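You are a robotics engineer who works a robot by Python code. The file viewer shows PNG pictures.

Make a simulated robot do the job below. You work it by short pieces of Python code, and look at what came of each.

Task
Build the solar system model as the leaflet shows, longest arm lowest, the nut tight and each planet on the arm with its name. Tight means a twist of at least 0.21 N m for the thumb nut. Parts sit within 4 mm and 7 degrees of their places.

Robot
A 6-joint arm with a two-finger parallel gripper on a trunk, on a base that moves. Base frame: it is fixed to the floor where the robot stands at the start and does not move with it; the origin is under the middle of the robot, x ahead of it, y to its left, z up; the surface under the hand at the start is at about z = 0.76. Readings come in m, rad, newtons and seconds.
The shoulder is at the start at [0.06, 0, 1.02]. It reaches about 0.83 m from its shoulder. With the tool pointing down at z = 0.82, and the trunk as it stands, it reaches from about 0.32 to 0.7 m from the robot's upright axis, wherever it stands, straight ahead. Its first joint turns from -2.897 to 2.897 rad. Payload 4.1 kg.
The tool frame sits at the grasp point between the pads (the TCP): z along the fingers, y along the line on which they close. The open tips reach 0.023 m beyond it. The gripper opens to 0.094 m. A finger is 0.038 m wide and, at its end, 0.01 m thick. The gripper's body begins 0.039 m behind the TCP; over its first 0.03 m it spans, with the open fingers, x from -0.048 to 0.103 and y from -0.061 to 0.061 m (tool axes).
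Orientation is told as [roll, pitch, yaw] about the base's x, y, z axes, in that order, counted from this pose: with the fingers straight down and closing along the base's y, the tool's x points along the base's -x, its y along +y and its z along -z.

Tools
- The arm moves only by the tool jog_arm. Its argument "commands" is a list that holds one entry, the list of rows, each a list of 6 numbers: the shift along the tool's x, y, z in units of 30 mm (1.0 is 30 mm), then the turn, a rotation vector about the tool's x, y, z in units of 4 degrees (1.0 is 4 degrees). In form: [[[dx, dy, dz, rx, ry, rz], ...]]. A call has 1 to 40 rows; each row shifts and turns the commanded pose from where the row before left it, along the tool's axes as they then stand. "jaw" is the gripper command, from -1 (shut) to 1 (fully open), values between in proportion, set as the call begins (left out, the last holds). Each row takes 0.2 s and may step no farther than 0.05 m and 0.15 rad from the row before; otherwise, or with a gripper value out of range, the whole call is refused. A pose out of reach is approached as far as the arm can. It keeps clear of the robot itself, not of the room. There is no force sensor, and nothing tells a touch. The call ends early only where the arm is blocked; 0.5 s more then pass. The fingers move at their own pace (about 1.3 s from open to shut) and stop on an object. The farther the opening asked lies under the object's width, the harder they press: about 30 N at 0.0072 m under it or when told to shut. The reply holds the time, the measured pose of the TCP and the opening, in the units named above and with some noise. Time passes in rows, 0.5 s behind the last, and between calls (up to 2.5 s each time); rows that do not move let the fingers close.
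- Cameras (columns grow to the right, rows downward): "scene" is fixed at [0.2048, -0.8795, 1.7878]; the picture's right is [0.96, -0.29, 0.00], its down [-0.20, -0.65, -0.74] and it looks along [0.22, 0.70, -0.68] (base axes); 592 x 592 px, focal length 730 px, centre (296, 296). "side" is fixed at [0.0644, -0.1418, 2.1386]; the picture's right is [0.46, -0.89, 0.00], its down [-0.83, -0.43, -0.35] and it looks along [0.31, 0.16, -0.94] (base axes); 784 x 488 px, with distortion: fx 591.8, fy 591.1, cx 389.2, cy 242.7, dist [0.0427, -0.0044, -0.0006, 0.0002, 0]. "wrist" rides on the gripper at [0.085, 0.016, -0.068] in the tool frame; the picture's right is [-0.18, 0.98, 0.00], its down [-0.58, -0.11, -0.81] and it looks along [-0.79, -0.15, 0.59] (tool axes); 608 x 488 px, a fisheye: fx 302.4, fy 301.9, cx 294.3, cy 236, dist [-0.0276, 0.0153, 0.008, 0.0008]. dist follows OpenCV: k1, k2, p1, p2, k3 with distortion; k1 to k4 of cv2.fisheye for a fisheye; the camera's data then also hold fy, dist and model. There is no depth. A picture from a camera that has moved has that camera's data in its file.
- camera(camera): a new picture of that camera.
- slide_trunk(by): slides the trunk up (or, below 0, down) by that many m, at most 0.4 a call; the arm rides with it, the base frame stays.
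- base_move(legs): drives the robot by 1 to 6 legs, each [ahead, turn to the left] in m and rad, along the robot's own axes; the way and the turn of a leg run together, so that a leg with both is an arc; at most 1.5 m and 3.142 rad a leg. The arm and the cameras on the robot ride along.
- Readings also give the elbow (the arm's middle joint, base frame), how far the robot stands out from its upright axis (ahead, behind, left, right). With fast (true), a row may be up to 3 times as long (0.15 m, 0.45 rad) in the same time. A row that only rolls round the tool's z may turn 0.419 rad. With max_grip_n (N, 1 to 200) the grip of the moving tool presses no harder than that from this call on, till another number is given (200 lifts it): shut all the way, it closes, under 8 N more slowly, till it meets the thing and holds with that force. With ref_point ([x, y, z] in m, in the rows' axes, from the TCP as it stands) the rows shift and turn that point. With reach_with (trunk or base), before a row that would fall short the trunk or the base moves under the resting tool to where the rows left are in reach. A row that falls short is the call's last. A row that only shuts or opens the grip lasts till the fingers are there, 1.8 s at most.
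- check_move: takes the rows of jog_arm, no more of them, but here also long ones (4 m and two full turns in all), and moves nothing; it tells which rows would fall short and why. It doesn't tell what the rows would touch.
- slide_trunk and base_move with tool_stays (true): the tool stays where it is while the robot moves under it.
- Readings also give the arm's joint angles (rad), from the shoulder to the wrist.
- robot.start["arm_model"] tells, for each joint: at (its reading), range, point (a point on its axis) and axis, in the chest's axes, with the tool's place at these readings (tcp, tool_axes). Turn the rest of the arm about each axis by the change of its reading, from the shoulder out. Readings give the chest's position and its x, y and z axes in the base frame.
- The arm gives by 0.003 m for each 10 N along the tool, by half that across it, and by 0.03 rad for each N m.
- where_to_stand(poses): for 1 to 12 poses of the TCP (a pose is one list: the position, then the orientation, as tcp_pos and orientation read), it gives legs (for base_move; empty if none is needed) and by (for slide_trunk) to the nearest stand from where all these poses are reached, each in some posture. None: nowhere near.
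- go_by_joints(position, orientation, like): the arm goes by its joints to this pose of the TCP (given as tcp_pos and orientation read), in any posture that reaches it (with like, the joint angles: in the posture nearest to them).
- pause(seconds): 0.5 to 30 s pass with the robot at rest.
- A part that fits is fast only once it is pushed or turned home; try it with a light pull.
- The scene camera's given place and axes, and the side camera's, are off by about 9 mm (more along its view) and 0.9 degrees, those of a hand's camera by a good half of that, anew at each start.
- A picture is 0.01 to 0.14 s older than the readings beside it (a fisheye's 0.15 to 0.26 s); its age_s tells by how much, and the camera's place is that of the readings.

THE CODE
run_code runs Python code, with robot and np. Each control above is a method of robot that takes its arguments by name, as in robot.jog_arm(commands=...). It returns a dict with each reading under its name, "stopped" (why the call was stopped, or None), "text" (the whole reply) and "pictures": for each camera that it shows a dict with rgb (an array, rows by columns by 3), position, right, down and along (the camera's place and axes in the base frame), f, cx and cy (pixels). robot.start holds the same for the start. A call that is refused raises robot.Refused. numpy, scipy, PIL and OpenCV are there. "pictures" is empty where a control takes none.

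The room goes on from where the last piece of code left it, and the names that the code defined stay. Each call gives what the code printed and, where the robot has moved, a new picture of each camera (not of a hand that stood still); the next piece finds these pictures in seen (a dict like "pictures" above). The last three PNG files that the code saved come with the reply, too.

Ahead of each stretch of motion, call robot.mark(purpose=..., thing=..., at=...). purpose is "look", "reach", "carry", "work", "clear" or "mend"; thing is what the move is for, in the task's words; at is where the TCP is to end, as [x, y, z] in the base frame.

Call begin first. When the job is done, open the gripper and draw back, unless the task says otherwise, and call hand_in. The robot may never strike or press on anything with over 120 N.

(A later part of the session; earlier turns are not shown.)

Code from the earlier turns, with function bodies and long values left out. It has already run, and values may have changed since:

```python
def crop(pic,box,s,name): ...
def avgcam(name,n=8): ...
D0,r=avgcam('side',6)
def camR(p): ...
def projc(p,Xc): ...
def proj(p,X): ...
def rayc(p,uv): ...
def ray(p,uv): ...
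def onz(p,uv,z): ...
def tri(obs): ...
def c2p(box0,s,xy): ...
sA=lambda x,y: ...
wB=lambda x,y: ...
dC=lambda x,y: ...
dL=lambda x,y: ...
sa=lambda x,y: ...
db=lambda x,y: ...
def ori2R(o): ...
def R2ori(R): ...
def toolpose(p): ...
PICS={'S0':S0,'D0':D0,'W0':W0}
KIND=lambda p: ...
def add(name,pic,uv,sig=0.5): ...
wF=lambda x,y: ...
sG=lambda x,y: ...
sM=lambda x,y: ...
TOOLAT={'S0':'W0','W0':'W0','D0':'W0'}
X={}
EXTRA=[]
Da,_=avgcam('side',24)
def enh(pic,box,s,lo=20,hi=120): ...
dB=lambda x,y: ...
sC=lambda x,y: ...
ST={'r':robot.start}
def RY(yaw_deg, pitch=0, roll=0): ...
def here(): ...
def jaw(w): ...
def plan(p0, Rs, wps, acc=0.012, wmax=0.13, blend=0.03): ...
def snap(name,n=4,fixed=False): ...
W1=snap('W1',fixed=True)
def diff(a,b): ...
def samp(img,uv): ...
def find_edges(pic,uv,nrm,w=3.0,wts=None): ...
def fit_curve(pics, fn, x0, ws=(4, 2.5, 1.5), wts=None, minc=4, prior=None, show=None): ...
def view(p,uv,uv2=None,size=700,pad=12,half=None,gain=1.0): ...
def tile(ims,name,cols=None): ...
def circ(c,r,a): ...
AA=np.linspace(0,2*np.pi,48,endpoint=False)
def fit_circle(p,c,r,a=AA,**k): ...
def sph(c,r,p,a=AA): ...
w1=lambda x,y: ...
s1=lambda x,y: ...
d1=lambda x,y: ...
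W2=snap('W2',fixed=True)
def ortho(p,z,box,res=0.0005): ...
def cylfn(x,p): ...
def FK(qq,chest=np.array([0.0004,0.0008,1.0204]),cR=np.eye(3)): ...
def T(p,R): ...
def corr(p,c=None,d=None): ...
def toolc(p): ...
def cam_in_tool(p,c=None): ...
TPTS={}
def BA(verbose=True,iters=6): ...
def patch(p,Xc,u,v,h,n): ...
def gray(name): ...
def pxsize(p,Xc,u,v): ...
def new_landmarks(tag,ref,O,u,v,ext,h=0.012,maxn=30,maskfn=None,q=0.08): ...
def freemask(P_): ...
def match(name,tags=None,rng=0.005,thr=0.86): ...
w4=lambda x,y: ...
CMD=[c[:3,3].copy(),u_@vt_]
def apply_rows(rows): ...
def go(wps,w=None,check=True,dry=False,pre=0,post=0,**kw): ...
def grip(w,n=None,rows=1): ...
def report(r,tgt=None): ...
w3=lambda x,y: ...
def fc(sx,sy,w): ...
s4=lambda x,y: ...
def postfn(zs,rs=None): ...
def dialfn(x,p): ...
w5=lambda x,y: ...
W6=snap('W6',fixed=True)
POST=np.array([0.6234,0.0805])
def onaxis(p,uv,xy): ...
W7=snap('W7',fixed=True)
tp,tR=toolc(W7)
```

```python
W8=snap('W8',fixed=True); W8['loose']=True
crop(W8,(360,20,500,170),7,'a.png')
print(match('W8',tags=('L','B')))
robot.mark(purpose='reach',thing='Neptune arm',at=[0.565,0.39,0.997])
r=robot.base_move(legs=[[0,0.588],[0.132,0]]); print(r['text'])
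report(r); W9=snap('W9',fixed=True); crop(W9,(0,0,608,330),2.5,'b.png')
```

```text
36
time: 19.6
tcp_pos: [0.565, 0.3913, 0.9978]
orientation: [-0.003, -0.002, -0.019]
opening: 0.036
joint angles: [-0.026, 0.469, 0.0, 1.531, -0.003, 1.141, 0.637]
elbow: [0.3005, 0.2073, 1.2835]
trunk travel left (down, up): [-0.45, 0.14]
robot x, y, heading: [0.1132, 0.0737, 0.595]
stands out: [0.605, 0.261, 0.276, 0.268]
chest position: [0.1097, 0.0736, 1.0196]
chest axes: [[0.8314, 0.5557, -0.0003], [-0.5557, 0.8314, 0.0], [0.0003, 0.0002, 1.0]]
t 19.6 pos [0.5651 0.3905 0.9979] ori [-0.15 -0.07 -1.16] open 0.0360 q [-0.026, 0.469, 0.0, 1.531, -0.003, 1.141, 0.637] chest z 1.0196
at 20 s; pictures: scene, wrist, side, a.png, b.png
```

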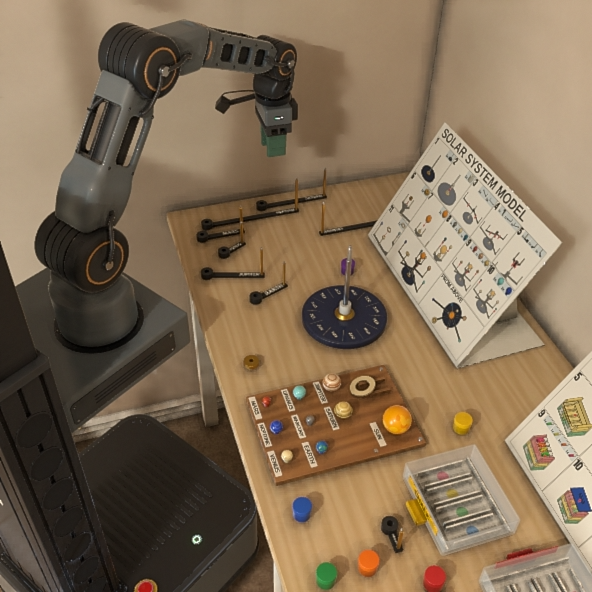

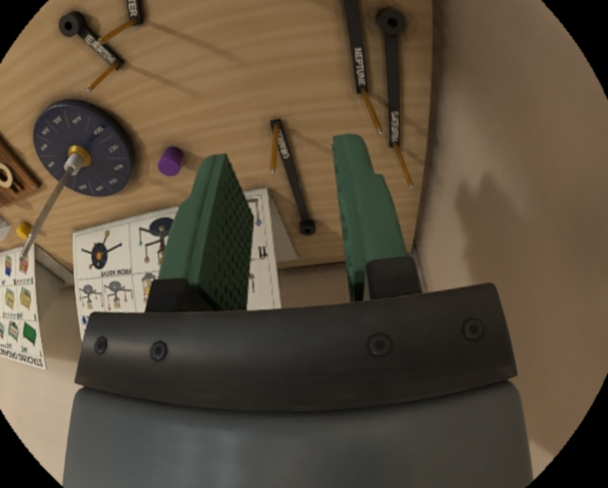

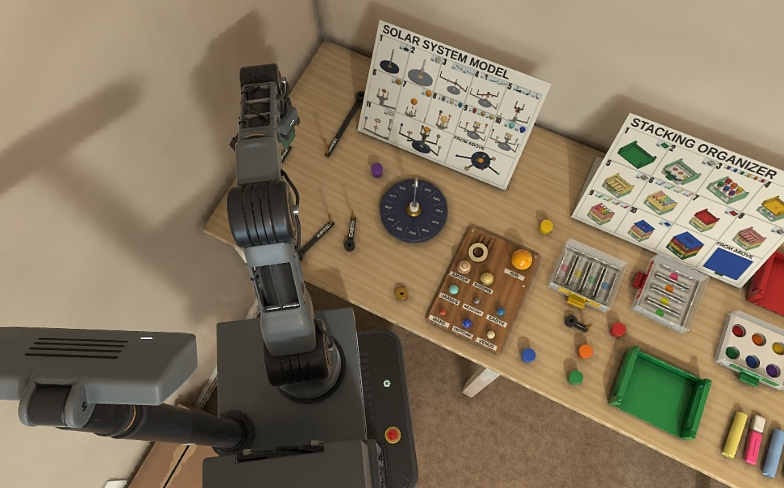

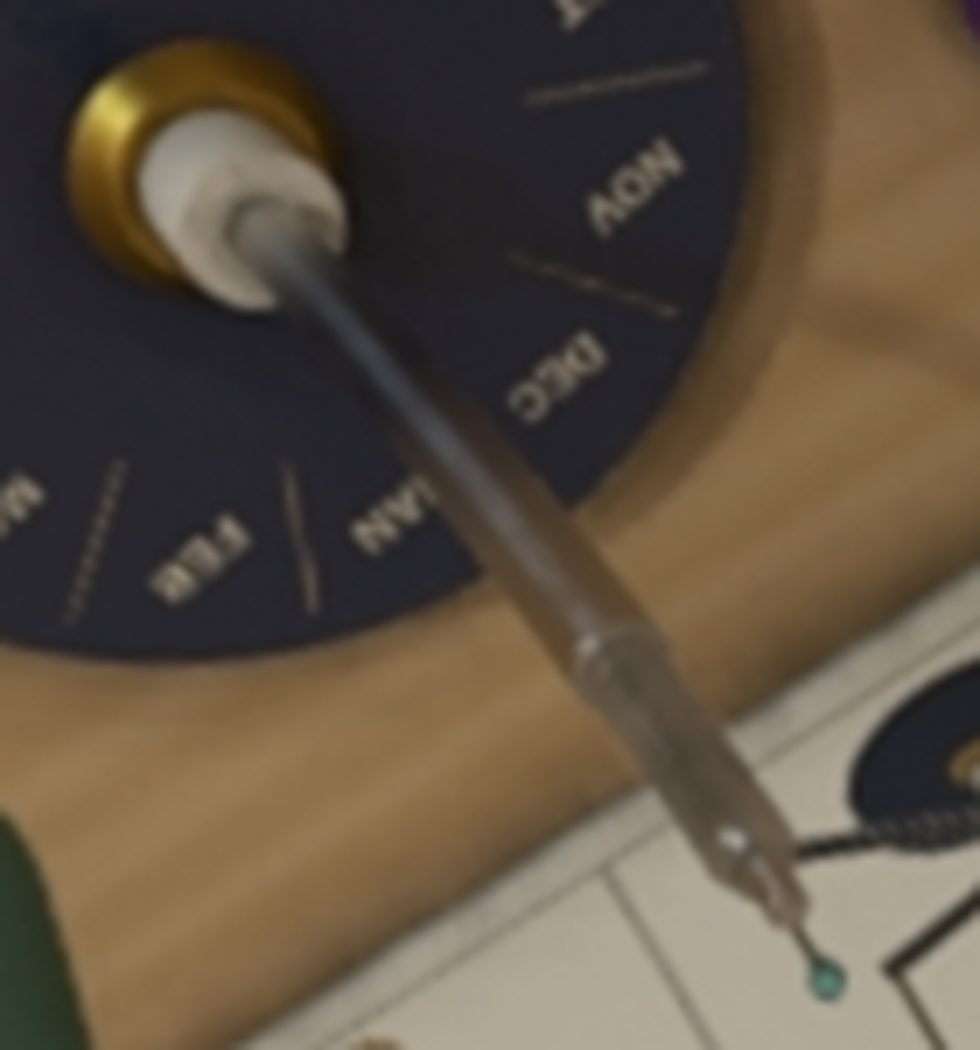

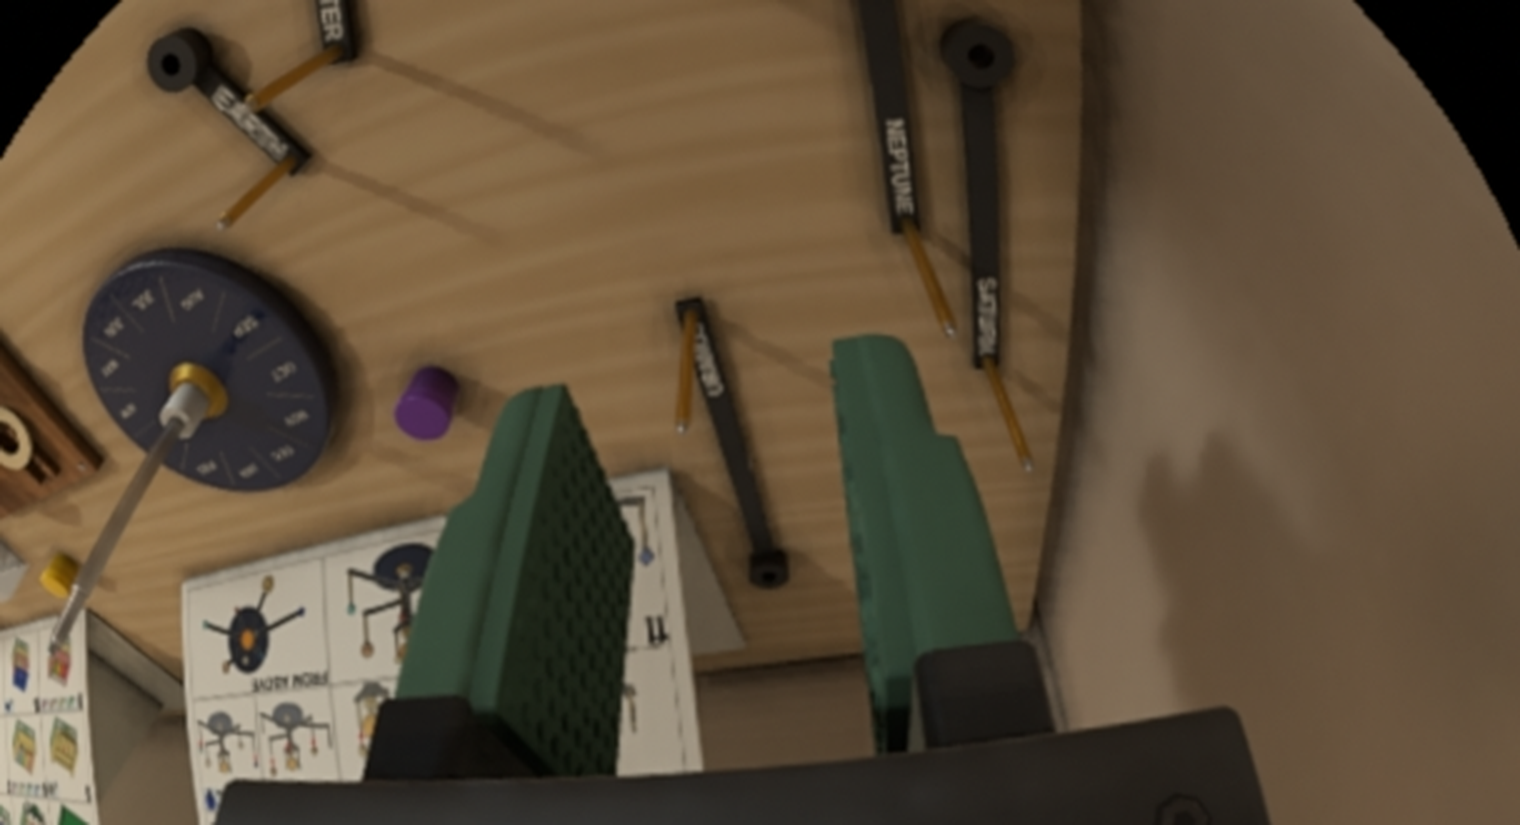

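```python
CMD[:]=[np.array([0.5649,0.3908,0.997]),RY(-1.2)]
W9['loose']=True
w8=lambda x,y:c2p((360,20),7,(x,y))
add('post2top','W8',w8(788,912),0.5); add('post2top','W6',w5(443,1012),0.7); add('post2sh','W8',w8(622,667),0.7)
for k,xy,s in (('sathub',(980,56),.5),('earthhub',(171,64),.5),('neppin',(951,331),.6),('neppinb',(908,224),.8),('satpin',(1028,466),.6),('satpinb',(989,361),.8),('urpin',(682,429),.6),('urpinb',(692,313),.8),('earpin',(222,225),.6),('earpinb',(294,160),.8),('juppinb',(340,50),.8),('leaf3',(667,469),.8),('leaf2',(182,583),.8),('post2top',(55,650),.8),('urhub',(769,574),.6),('screw3',(80,466),.8)): add(k,'W9',w1(*xy),s)
add('urhub','D0',dL(704,126),0.7)
EXTRA.append((('urhub','earthhub'),lambda a,b:(a[2]-b[2])/0.0005))
sd=BA(0); print(match('W9'),match('W8')); sd=BA(1)
for k in ('sathub','satpin','satpinb','neppin','neppinb','urhub','urpin','urpinb','earthhub','earpin','earpinb','juphub','juppin','juppinb','post2top','post2sh','leaf3','leaf2'): print(k,X[k],sd[k])
S9=PICS['S9']; crop(S9,(185,155,385,285),7,'a.png'); crop(W9,(320,0,460,200),6,'b.png')
print('table edge',[onz(corr(W9),w1(*xy),0.76) for xy in ((1081,50),(1074,300),(1050,520))])
```

```text
18 42
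cost 129 nobs 489 npts 107
scene [  7.5186   9.3975   4.7312  -1.7243  11.0096 -14.3946] sd [2.  2.  2.1 1.5 1.6 1.7]
side [-1.3694 -7.2617  2.4708 -6.3844 -1.5565  5.9343] sd [3.  3.7 2.2 2.6 2.1 1.6]
wrist [ 1.6163 -0.9685  9.7259  1.4661  6.9028  5.1978] sd [0.2 0.6 0.6 1.9 1.8 1.5]
W0 57 med 0.12 [-0.6  0.6  0.3  0.9  0.3  1.9] {}
W4 56 med 0.05 [ 0.4 -0.3 -0.4 -0.3  0.6  0.7] {}
W1 22 med 0.08 [-0.8 -0.  -0.3 -2.1 -2.   1.1] {}
W2 9 med 0.05 [-0.4  0.7  0.5 -2.2 -1.9  1.3] {}
W9 34 med 0.13 [-1.   0.5  1.2 -0.9 -0.1  1.3] {'post2top': 2.6}
W8 44 med 0.06 [ 1.2  2.2 -0.1  0.6 -3.   1.5] {}
W6 30 med 0.04 [-0.4  0.4 -0.7  0.6  0.3  1. ] {}
W5 36 med 0.05 [ 0.7 -0.5  0.  -0.1 -0.6  1.1] {}
W7 19 med 0.06 [-0.2 -0.9  2.2 -1.4 -0.5  1.9] {}
W3 5 med 0.04 [ 0.  -0.8 -0.   0.5  0.1 -6.1] {}
sathub [0.5625 0.4867 0.7736] [0.001  0.0009 0.001 ]
satpin [0.7187 0.4892 0.8411] [0.0013 0.0011 0.0015]
satpinb [0.7188 0.4893 0.7665] [0.0013 0.0012 0.0018]
neppin [0.6372 0.4529 0.8512] [0.0012 0.0009 0.0017]
neppinb [0.6375 0.4531 0.7666] [0.0012 0.001  0.0021]
urhub [0.8593 0.3552 0.7735] [0.0019 0.0012 0.001 ]
urpin [0.6679 0.3525 0.8476] [0.0009 0.0007 0.0012]
urpinb [0.6681 0.3526 0.7646] [0.001  0.0008 0.0016]
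earthhub [0.4682 0.1797 0.7735] [0.0006 0.0005 0.0008]
earpin [0.5354 0.2059 0.8273] [0.0006 0.0005 0.0009]
earpinb [0.5357 0.2062 0.7667] [0.0008 0.0006 0.001 ]
juphub [0.3874 0.2811 0.7735] [0.001  0.0012 0.001 ]
juppin [0.4998 0.2495 0.8373] [0.0008 0.0007 0.0011]
juppinb [0.5    0.2498 0.7658] [0.0007 0.0007 0.0011]
post2top [0.6234 0.0795 0.947 ] [0.0005 0.0004 0.0008]
post2sh [0.6235 0.0798 0.9117] [0.0006 0.0005 0.0011]
leaf3 [0.7644 0.3151 0.7658] [0.0014 0.001  0.0015]
leaf2 [ 0.7812 -0.1045  0.7637] [0.0013 0.0011 0.0017]
table edge [array([0.5642, 0.5329, 0.76  ]), array([0.6902, 0.5351, 0.76  ]), array([0.8562, 0.5386, 0.76  ])]
at 20 s; pictures: a.png, b.png
```

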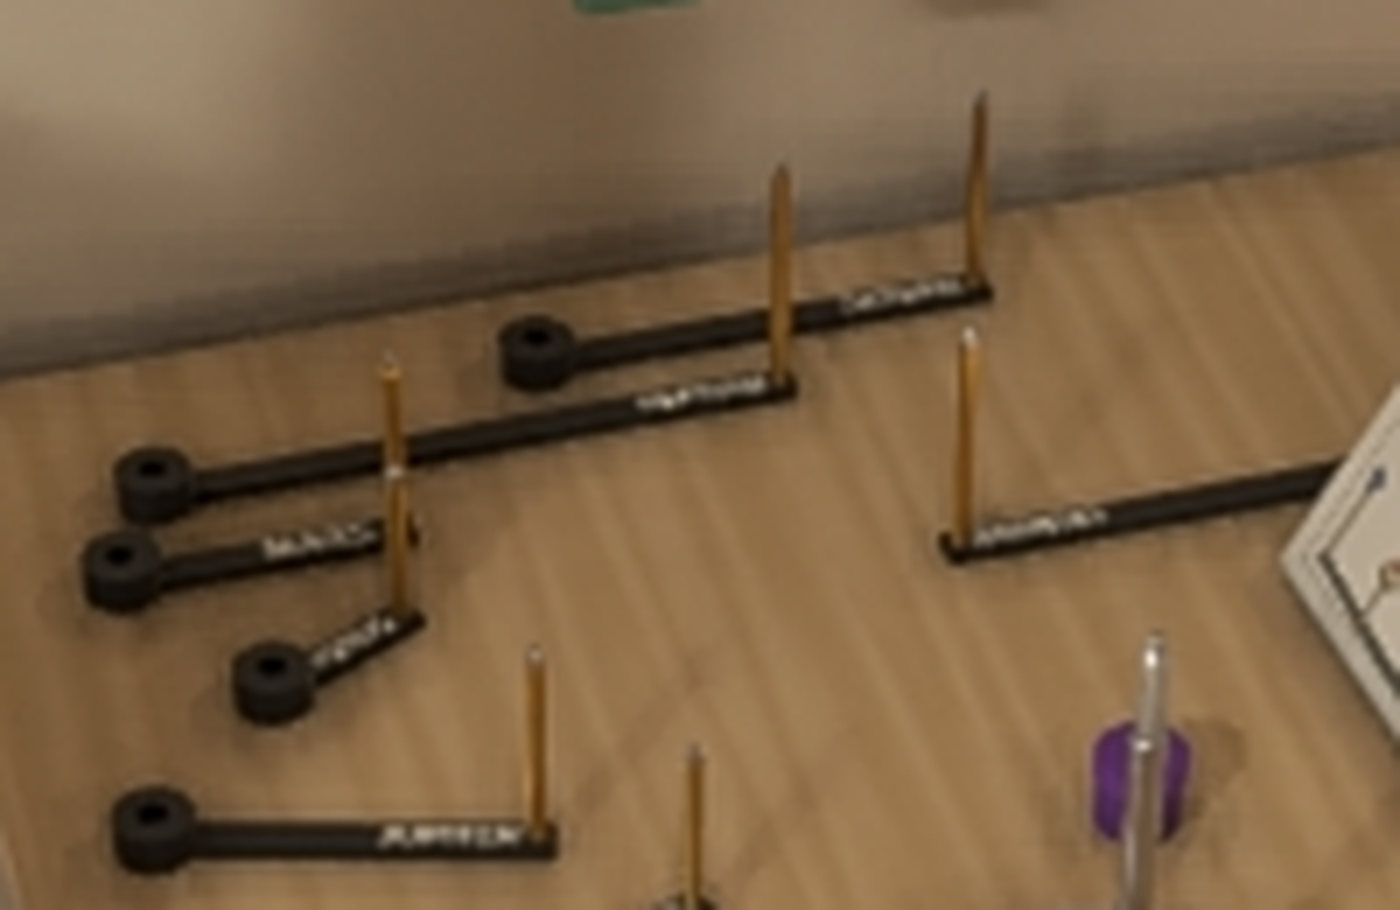

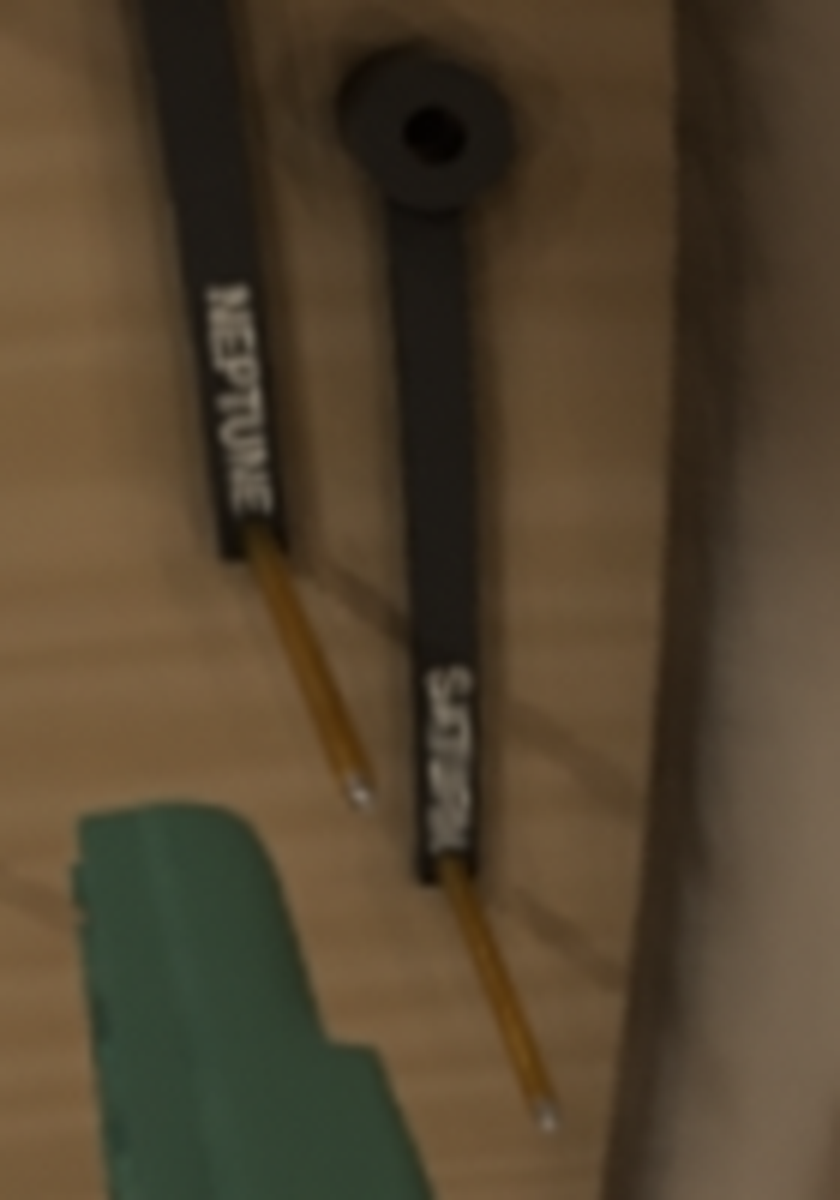

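```python
ZT=0.7597; HH=0.014
def armfn(z0,L,t0=0.02,t1=None,hub=True,hole=True,bw=None,bh=None,nb=14):
    # x: hub x,y, psi(rad*0.1), [beam halfwidth, beam height]
    def fn(x,p):
        b=x[3] if bw is None else bw; h=x[4] if bh is None else bh
        c=np.array([x[0],x[1],0]); psi=x[2]*10; d=np.array([np.cos(psi),np.sin(psi),0]); n=np.array([-d[1],d[0],0]); v=p['position']-c; a0=np.arctan2(v[1],v[0])
        Ps,Ns,Ts=[],[],[]
        key=(id(fn),tuple(np.round(p['position'],4)))
        if key not in ACH: ACH[key]=(a0,psi,v@n)
        a0,psi0,side=ACH[key]
        if hub:
            for z,aa in ((z0+HH,a0+np.linspace(1.65,4.63,14)),(z0,a0+np.linspace(-1.45,1.45,14))):
                aa=aa[np.abs(np.angle(np.exp(1j*(aa-psi0))))>0.9]; P,(N,T_)=circ((x[0],x[1],z),0.013,aa); Ps.append(P);Ns.append(N);Ts.append(T_)
            if hole:
                P,(N,T_)=circ((x[0],x[1],z0+HH),0.0051,AA[::4]); Ps.append(P);Ns.append(N);Ts.append(T_)
        t=np.linspace(t0,(L-0.008) if t1 is None else t1,nb)
        for s in (-1,1):
            z=z0 if s*side>0.006 else z0+h
            Ps.append(c+t[:,None]*d+s*b*n+[0,0,z]); Ns.append(np.tile(s*n,(nb,1))); Ts.append(np.tile(d,(nb,1)))
        return np.vstack(Ps),(np.vstack(Ns),np.vstack(Ts))
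    return fn
ACH={}; KEEP=[]
def fit_arm(pics,hub,psi,L,z0=ZT,free=False,show=None,ws=(3,2,1.5),**k):
    fn=armfn(z0,L,bw=None if free else BW,bh=None if free else BH,**k); KEEP.append(fn)
    x0=[hub[0],hub[1],np.radians(psi)/10]+([0.006,0.006] if free else [])
    x,q=fit_curve(pics,fn,x0,wts=(0.6,0.6,0.3),minc=2,ws=ws,show=show,prior=[0.02]*len(x0)); x[2]=np.degrees(x[2]*10); return x,q
S9['rgb']=avgcam('scene',16)[0]['rgb']; S9.pop('gray',None)
print('sat',fit_arm([W9,S9,Da],X['sathub'],1,0.156,free=True,show='a.png'))
print('earth',fit_arm([W1,W2,W9,S9,Da],X['earthhub'],21.3,0.072,free=True))
BW,BH=0.006,0.006
for ps in ([W9],[S9],[Da]): print('sat',fit_arm(ps,X['sathub'],1,0.156))
s9=lambda x,y:c2p((185,155),7,(x,y))
nh=onz(corr(S9),s9(151,467),0.7737); print(nh,onz(corr(D0),dL(130,718),0.7737))
for ps in ([S9],[Da],[S9,Da,W9]): print('nep',fit_arm(ps,nh,0.7,0.213,show='b.png'))
# camera housing from the scene picture
for pn,uvs in (('S0',[sG(108,608),sG(175,650),sG(215,610),sG(160,510),sG(225,585),sG(410,530)]),):
    tp,tR=toolc(PICS[TOOLAT[pn]]); p=corr(PICS[pn]); o=tR.T@(p['position']-tp)
    for uv in uvs:
        d=tR.T@ray(p,uv); print([np.round(o+d*(y-o[1])/d[1],3) for y in (0.003,0.016)])
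crop(S9,(205,40,315,170),8,'c.png')
```

```text
sat (array([0.5624, 0.487 , 0.8483, 0.0063, 0.006 ]), (0.14, 172))
earth (array([ 0.4682,  0.1799, 21.5792,  0.0064,  0.0073]), (0.31, 280))
sat (array([0.5623, 0.487 , 0.8027]), (0.15, 60))
sat (array([0.563 , 0.4882, 0.9369]), (0.13, 53))
sat (array([0.5626, 0.4872, 0.7835]), (0.1, 60))
[0.4232 0.4516 0.7737] [0.4245 0.4496 0.7737]
nep (array([0.4239, 0.4503, 1.1117]), (0.18, 56))
nep (array([0.4234, 0.4503, 0.7503]), (0.15, 58))
nep (array([0.4235, 0.4501, 0.7891]), (0.19, 133))
[array([ 0.115,  0.003, -0.087]), array([ 0.113,  0.016, -0.077])]
[array([ 0.099,  0.003, -0.071]), array([ 0.097,  0.016, -0.061])]
[array([ 0.088,  0.003, -0.081]), array([ 0.086,  0.016, -0.071])]
[array([ 0.1  ,  0.003, -0.114]), array([ 0.098,  0.016, -0.105])]
[array([ 0.085,  0.003, -0.088]), array([ 0.082,  0.016, -0.079])]
[array([ 0.036,  0.003, -0.096]), array([ 0.033,  0.016, -0.086])]
at 20 s; pictures: a.png, b.png, c.png
```

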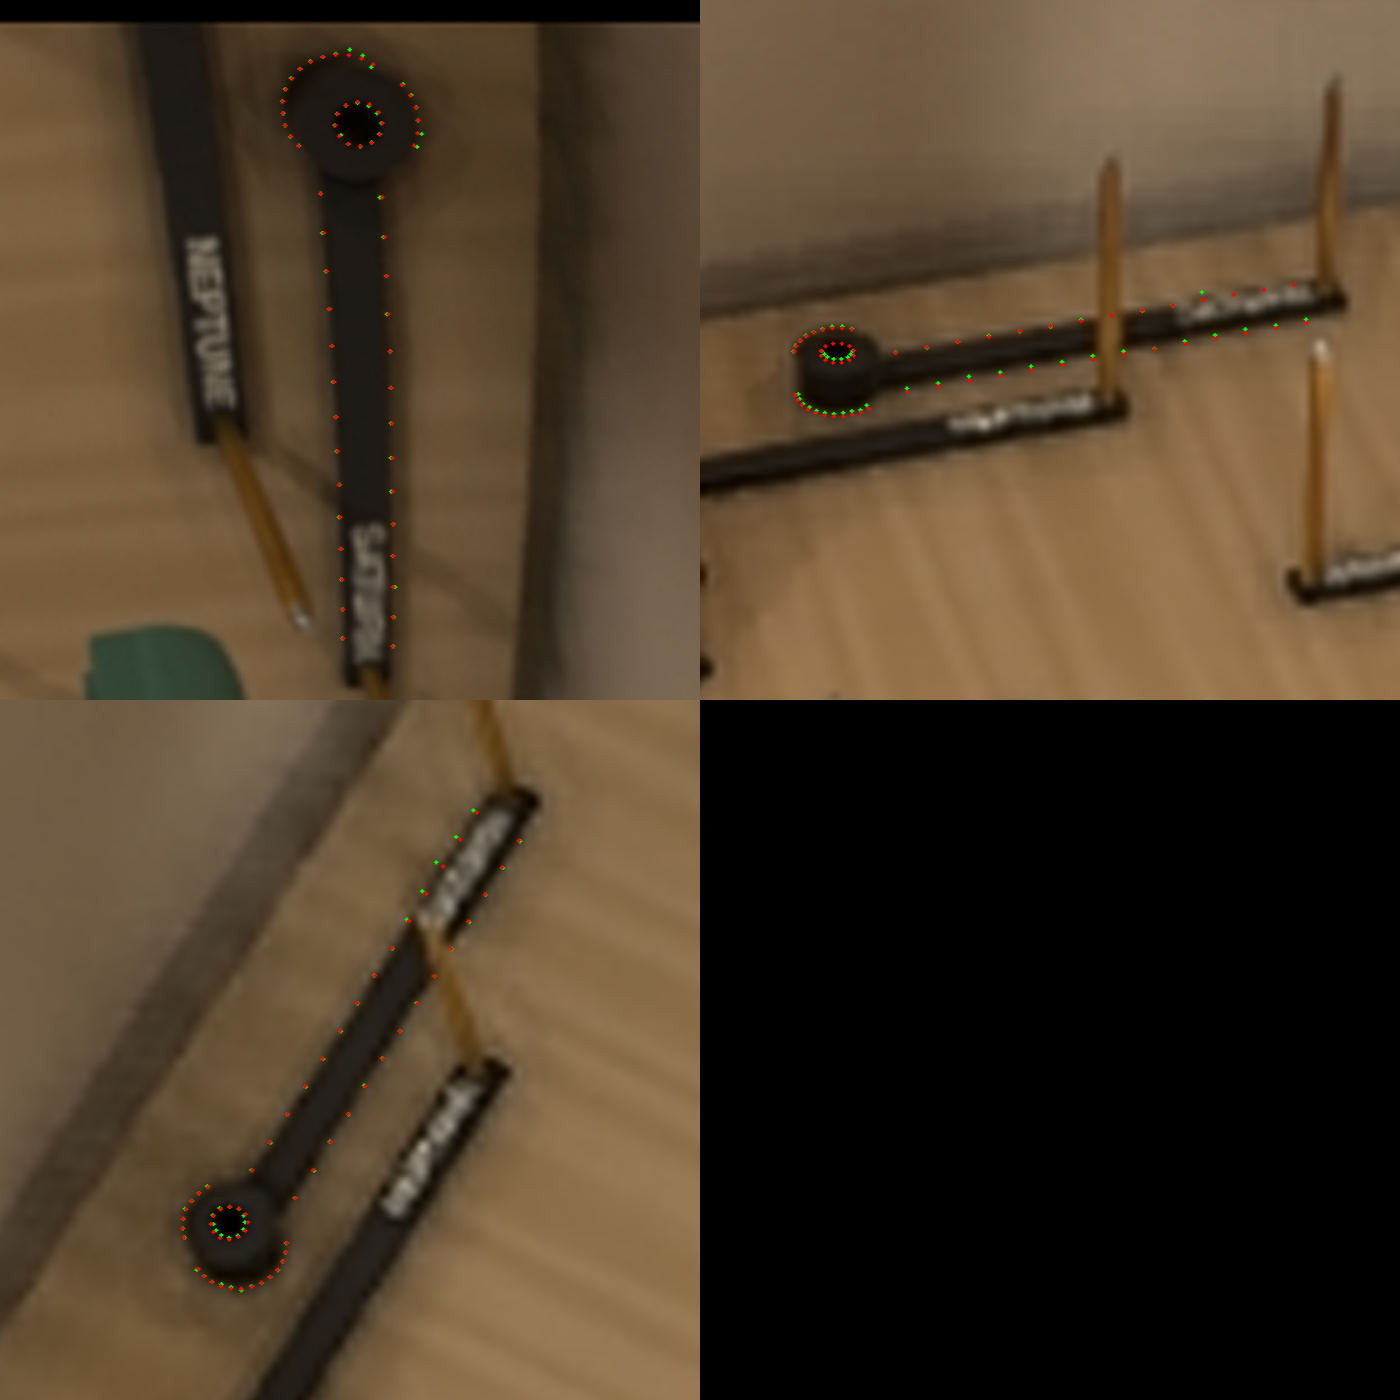

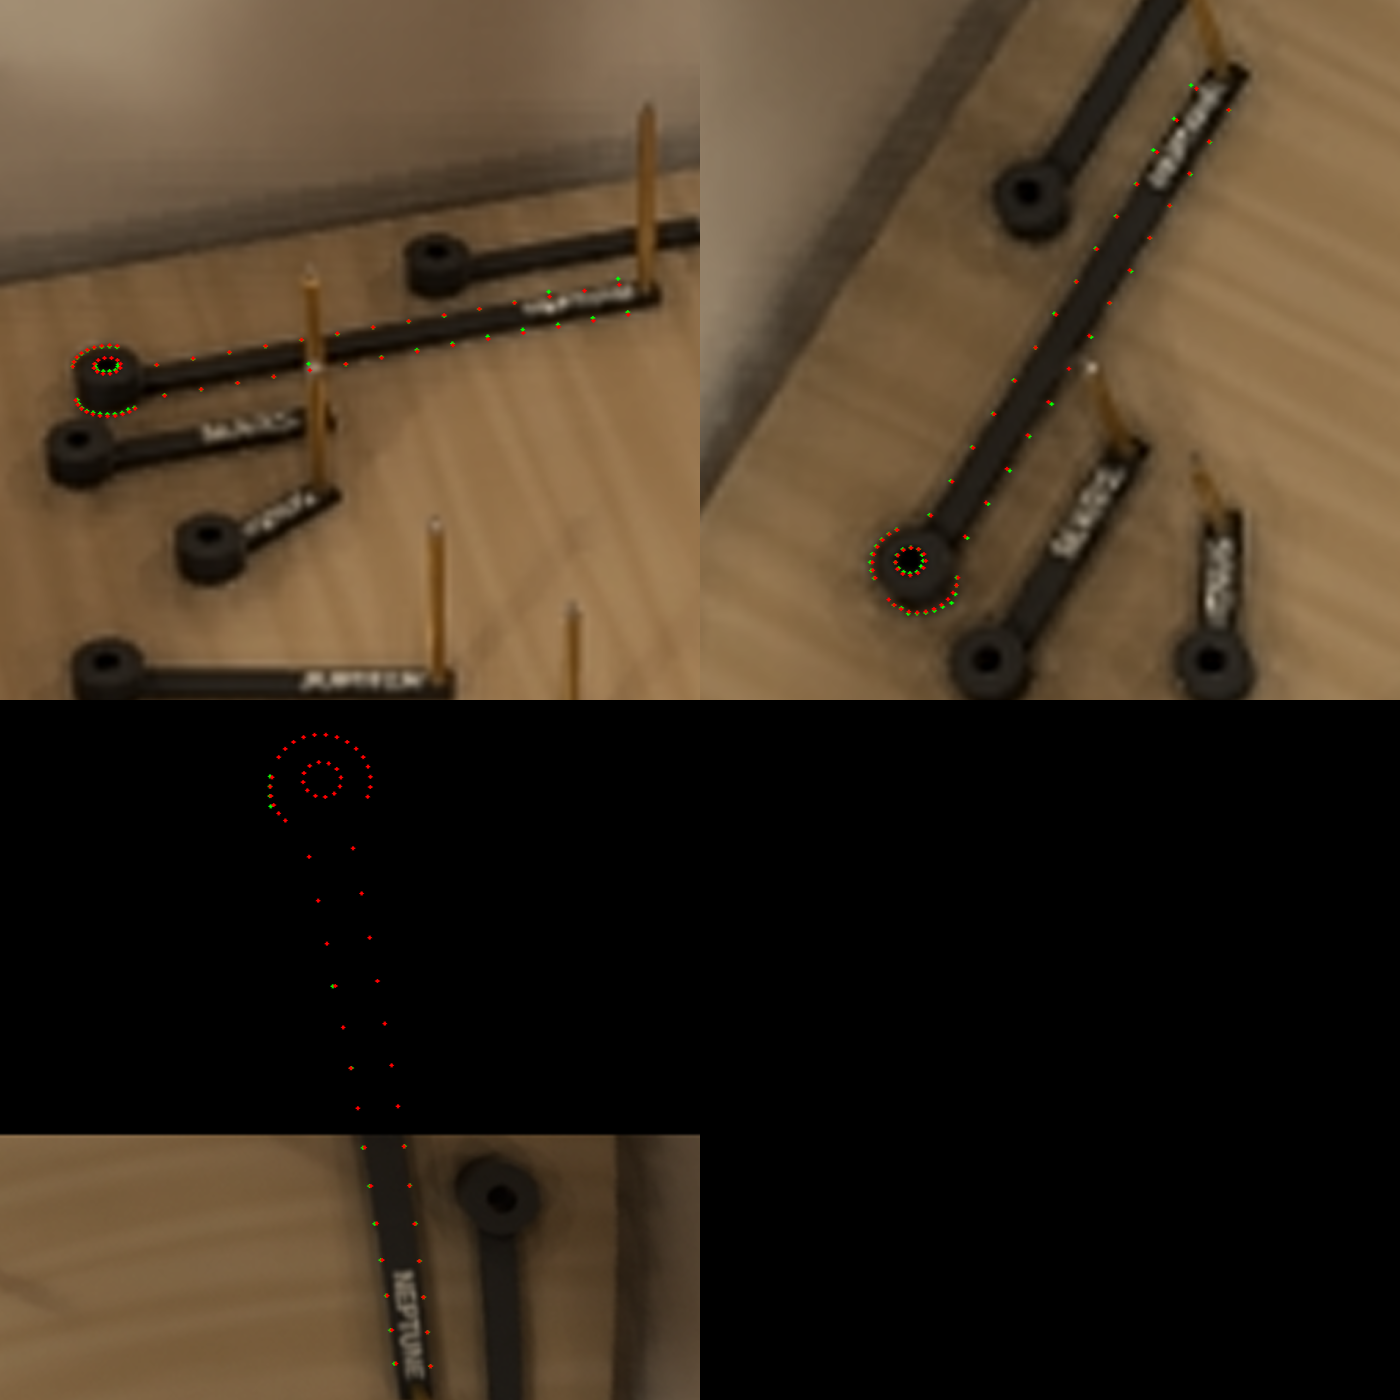

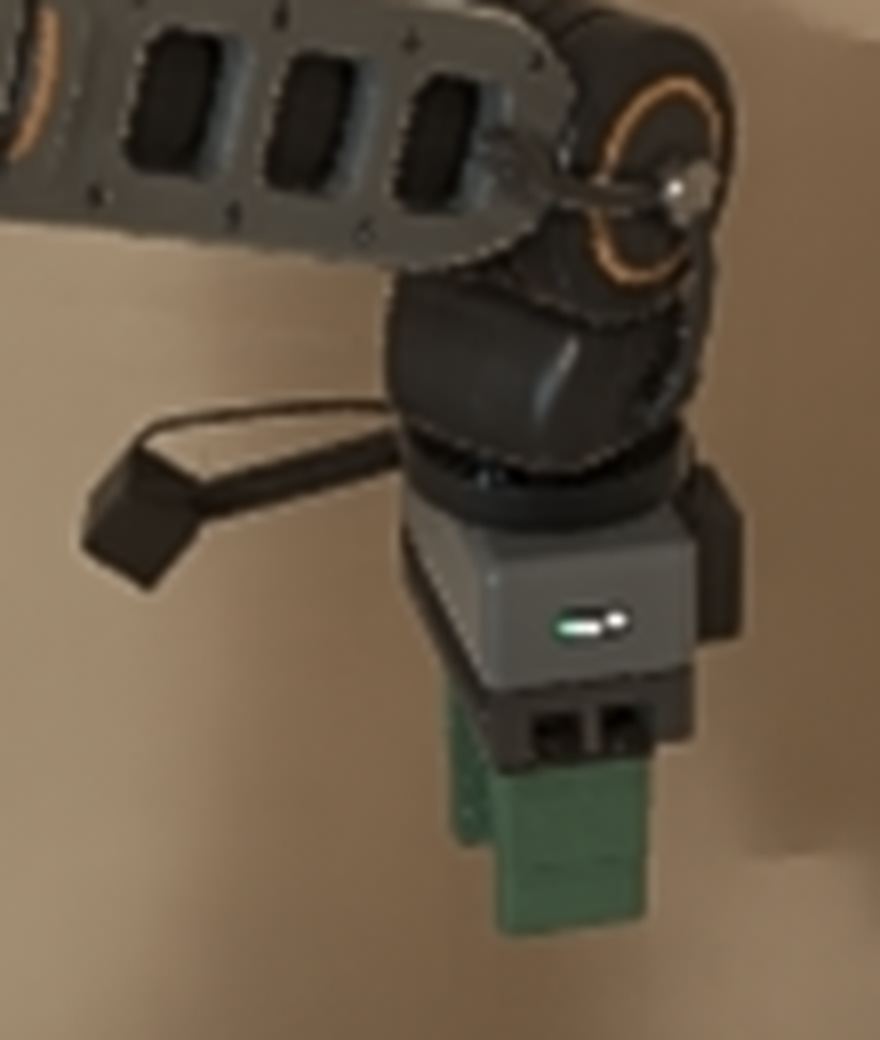

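```python
NEP=dict(hub=np.array([0.4235,0.4501]),psi=0.79,L=0.2137)
def dirv(a): return np.array([np.cos(np.radians(a)),np.sin(np.radians(a))])
g=NEP['hub']+0.133*dirv(NEP['psi']); print(g)
robot.mark(purpose='reach',thing='Neptune arm',at=[*g,0.784])
r=go([((*g,0.90),RY(0.8),0.04),((*g,0.806),None,0.025)],w=0.0185,post=2)
W10=snap('W10',fixed=True); crop(W10,(100,0,500,330),3.5,'a.png'); crop(PICS['S10'],(185,60,385,285),5,'b.png')
```

```text
[0.5565 0.4519]
t 22.9 pos [0.5551 0.4513 0.8068] ori [-0.14  0.06  1.01] open 0.0240 | err mm [-1.39 -0.6   0.85] deg [-0.14  0.06  0.21] q [-0.129, 0.866, 0.0, 1.484, -0.003, 0.794, 0.703] chest z 1.0196
at 23 s; pictures: scene, wrist, side, a.png, b.png
```

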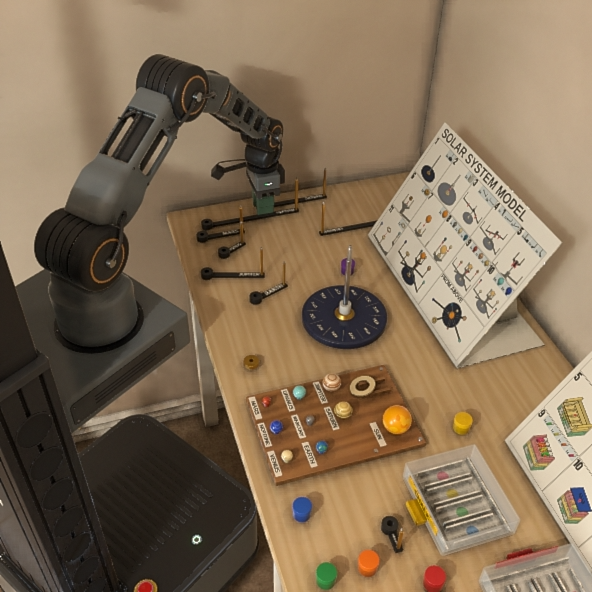

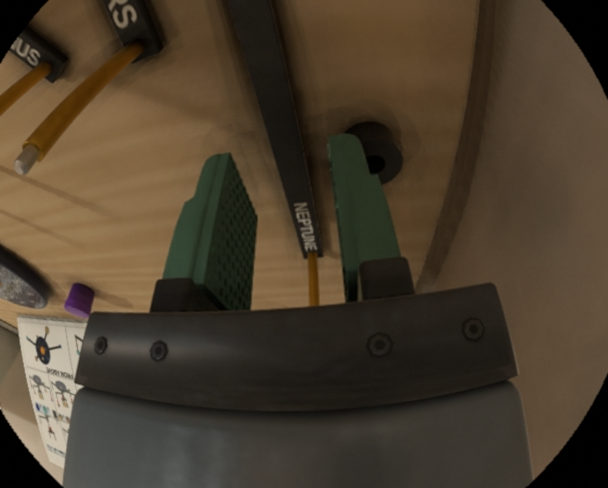

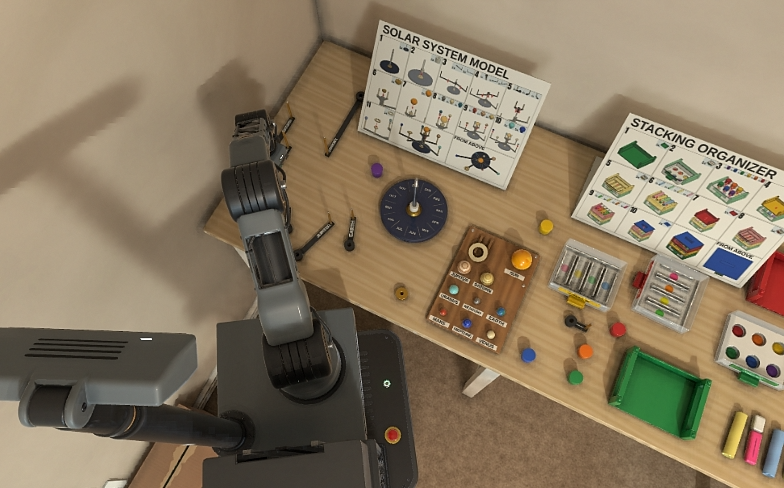

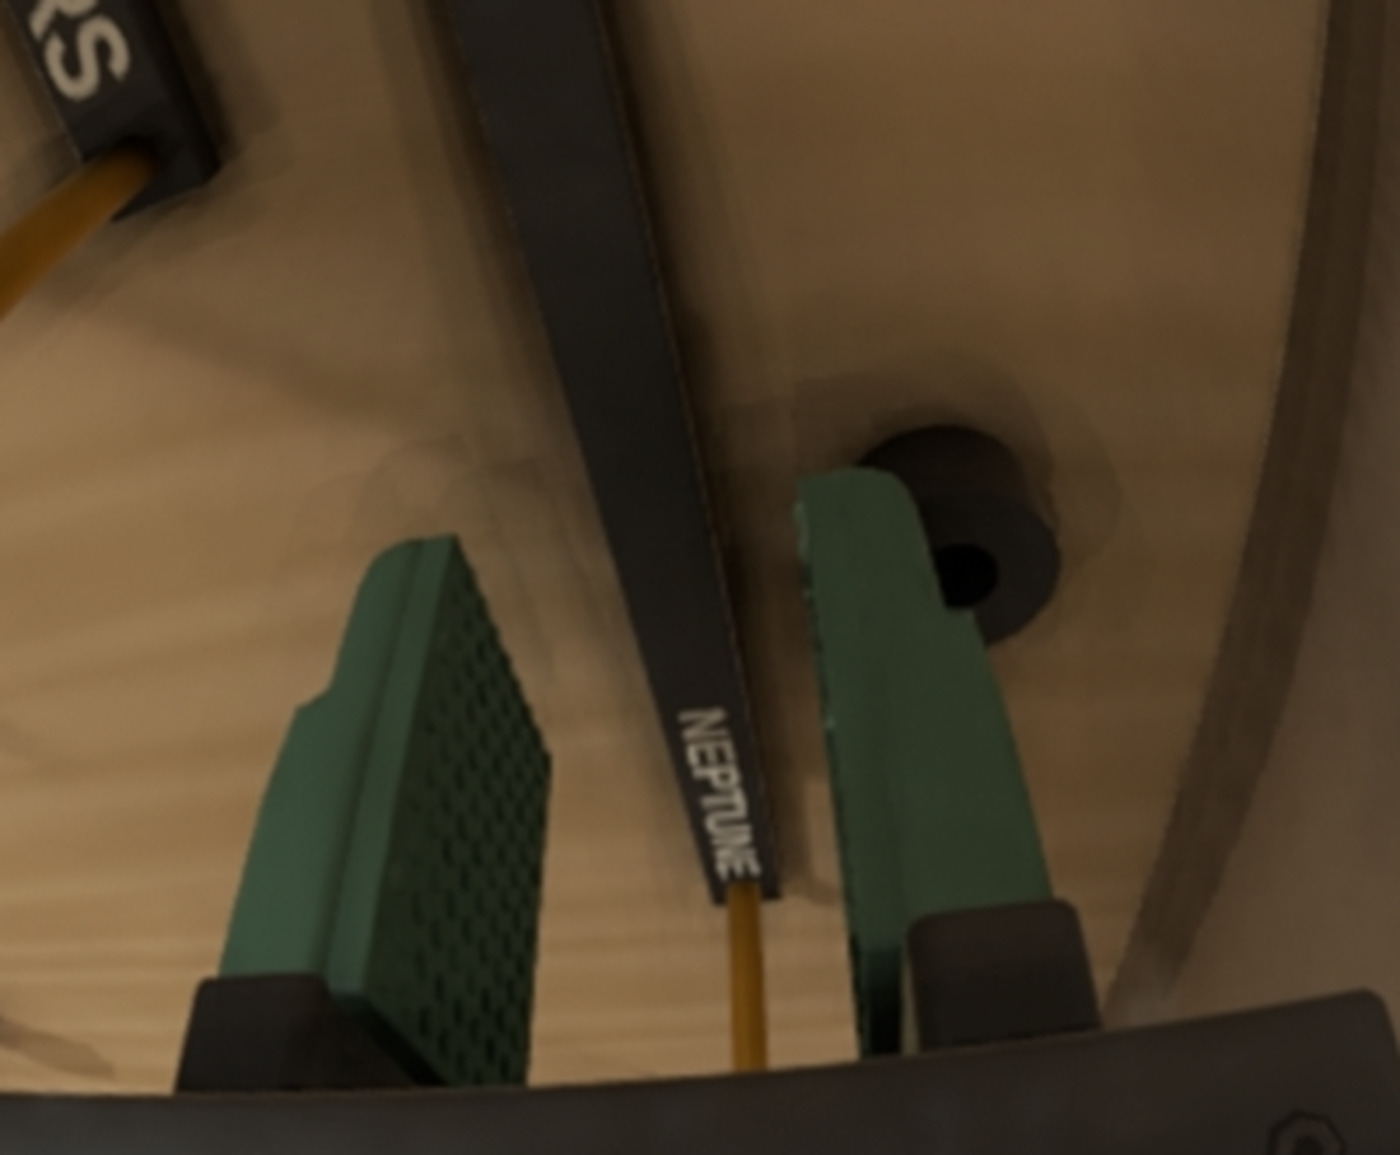

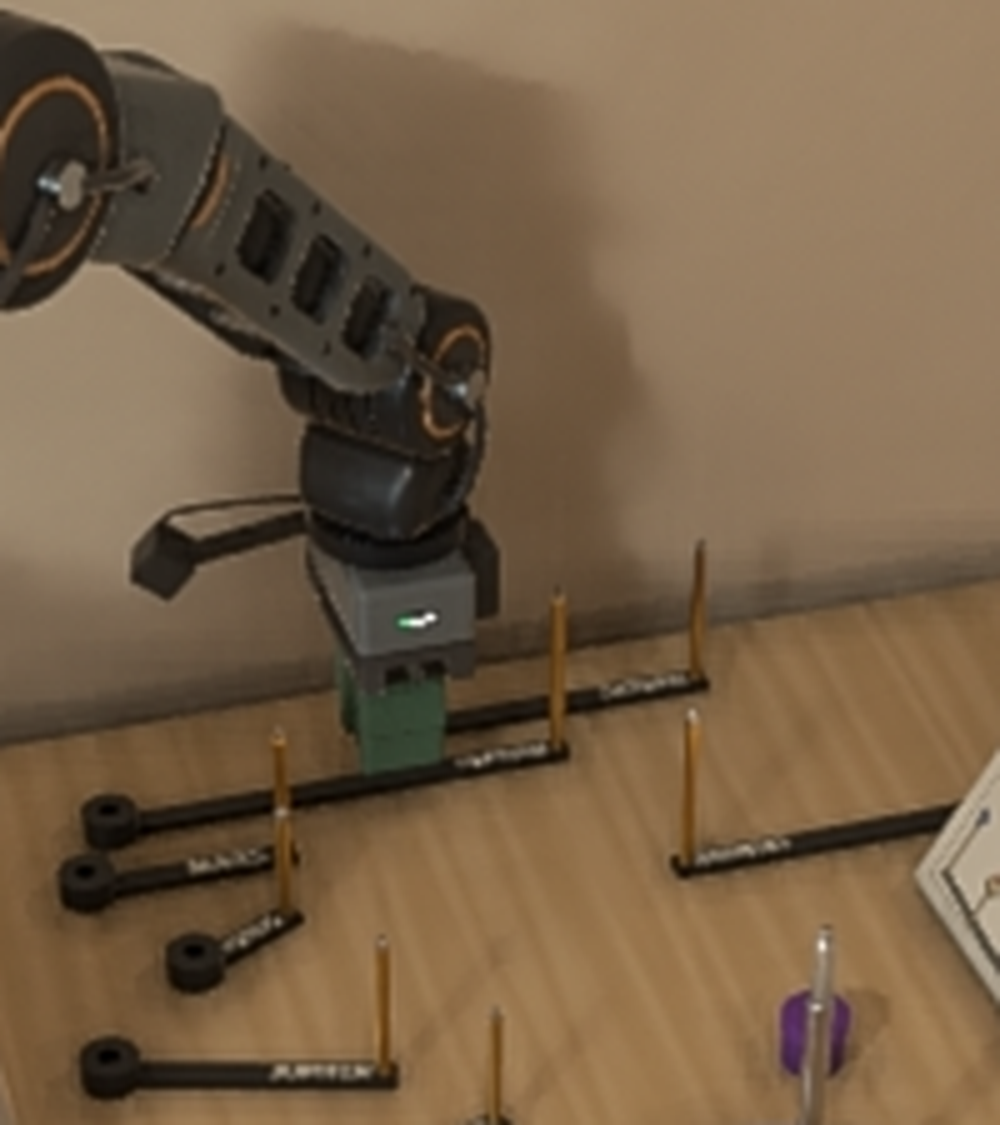

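```python
print(ST['r']['text'])
W11=snap('W11',fixed=True); print(W11['age_s'],toolpose(W11)[0])
def fingers(p,ws=(0.0185,0.024,0.03)):
    ct=cam_in_tool(p); f=TPTS['fing']['x']
    return {w:proj(ct,np.array([fc(1,-1,w)(f),fc(1,1,w)(f)])).round(1).tolist() for w in ws}
print(fingers(W11)); print(w4(455,534),w4(798,477))
crop(W11,(100,0,500,330),3.5,'a.png')
```

```text
time: 22.9
tcp_pos: [0.5563, 0.4536, 0.8065]
orientation: [-0.004, 0.001, 0.016]
opening: 0.024
joint angles: [-0.129, 0.866, 0.0, 1.484, -0.003, 0.794, 0.703]
elbow: [0.3563, 0.2788, 1.1953]
joints allow a turn about the tool's z of: [2.269, -3.665]
trunk travel left (down, up): [-0.45, 0.14]
robot x, y, heading: [0.1129, 0.0735, 0.595]
stands out: [0.631, 0.261, 0.276, 0.268]
chest position: [0.1092, 0.0733, 1.0196]
chest axes: [[0.8314, 0.5556, 0.0], [-0.5556, 0.8314, -0.0001], [0.0, 0.0001, 1.0]]
0.227 [0.5551 0.4513 0.8068]
{0.0185: [[248.5, 148.9], [306.7, 139.3]], 0.024: [[241.1, 150.3], [314.7, 138.2]], 0.03: [[233.0, 151.8], [323.5, 137.0]]}
[229.6429 152.2143] [327.6429 135.9286]
at 23 s; pictures: a.png
```

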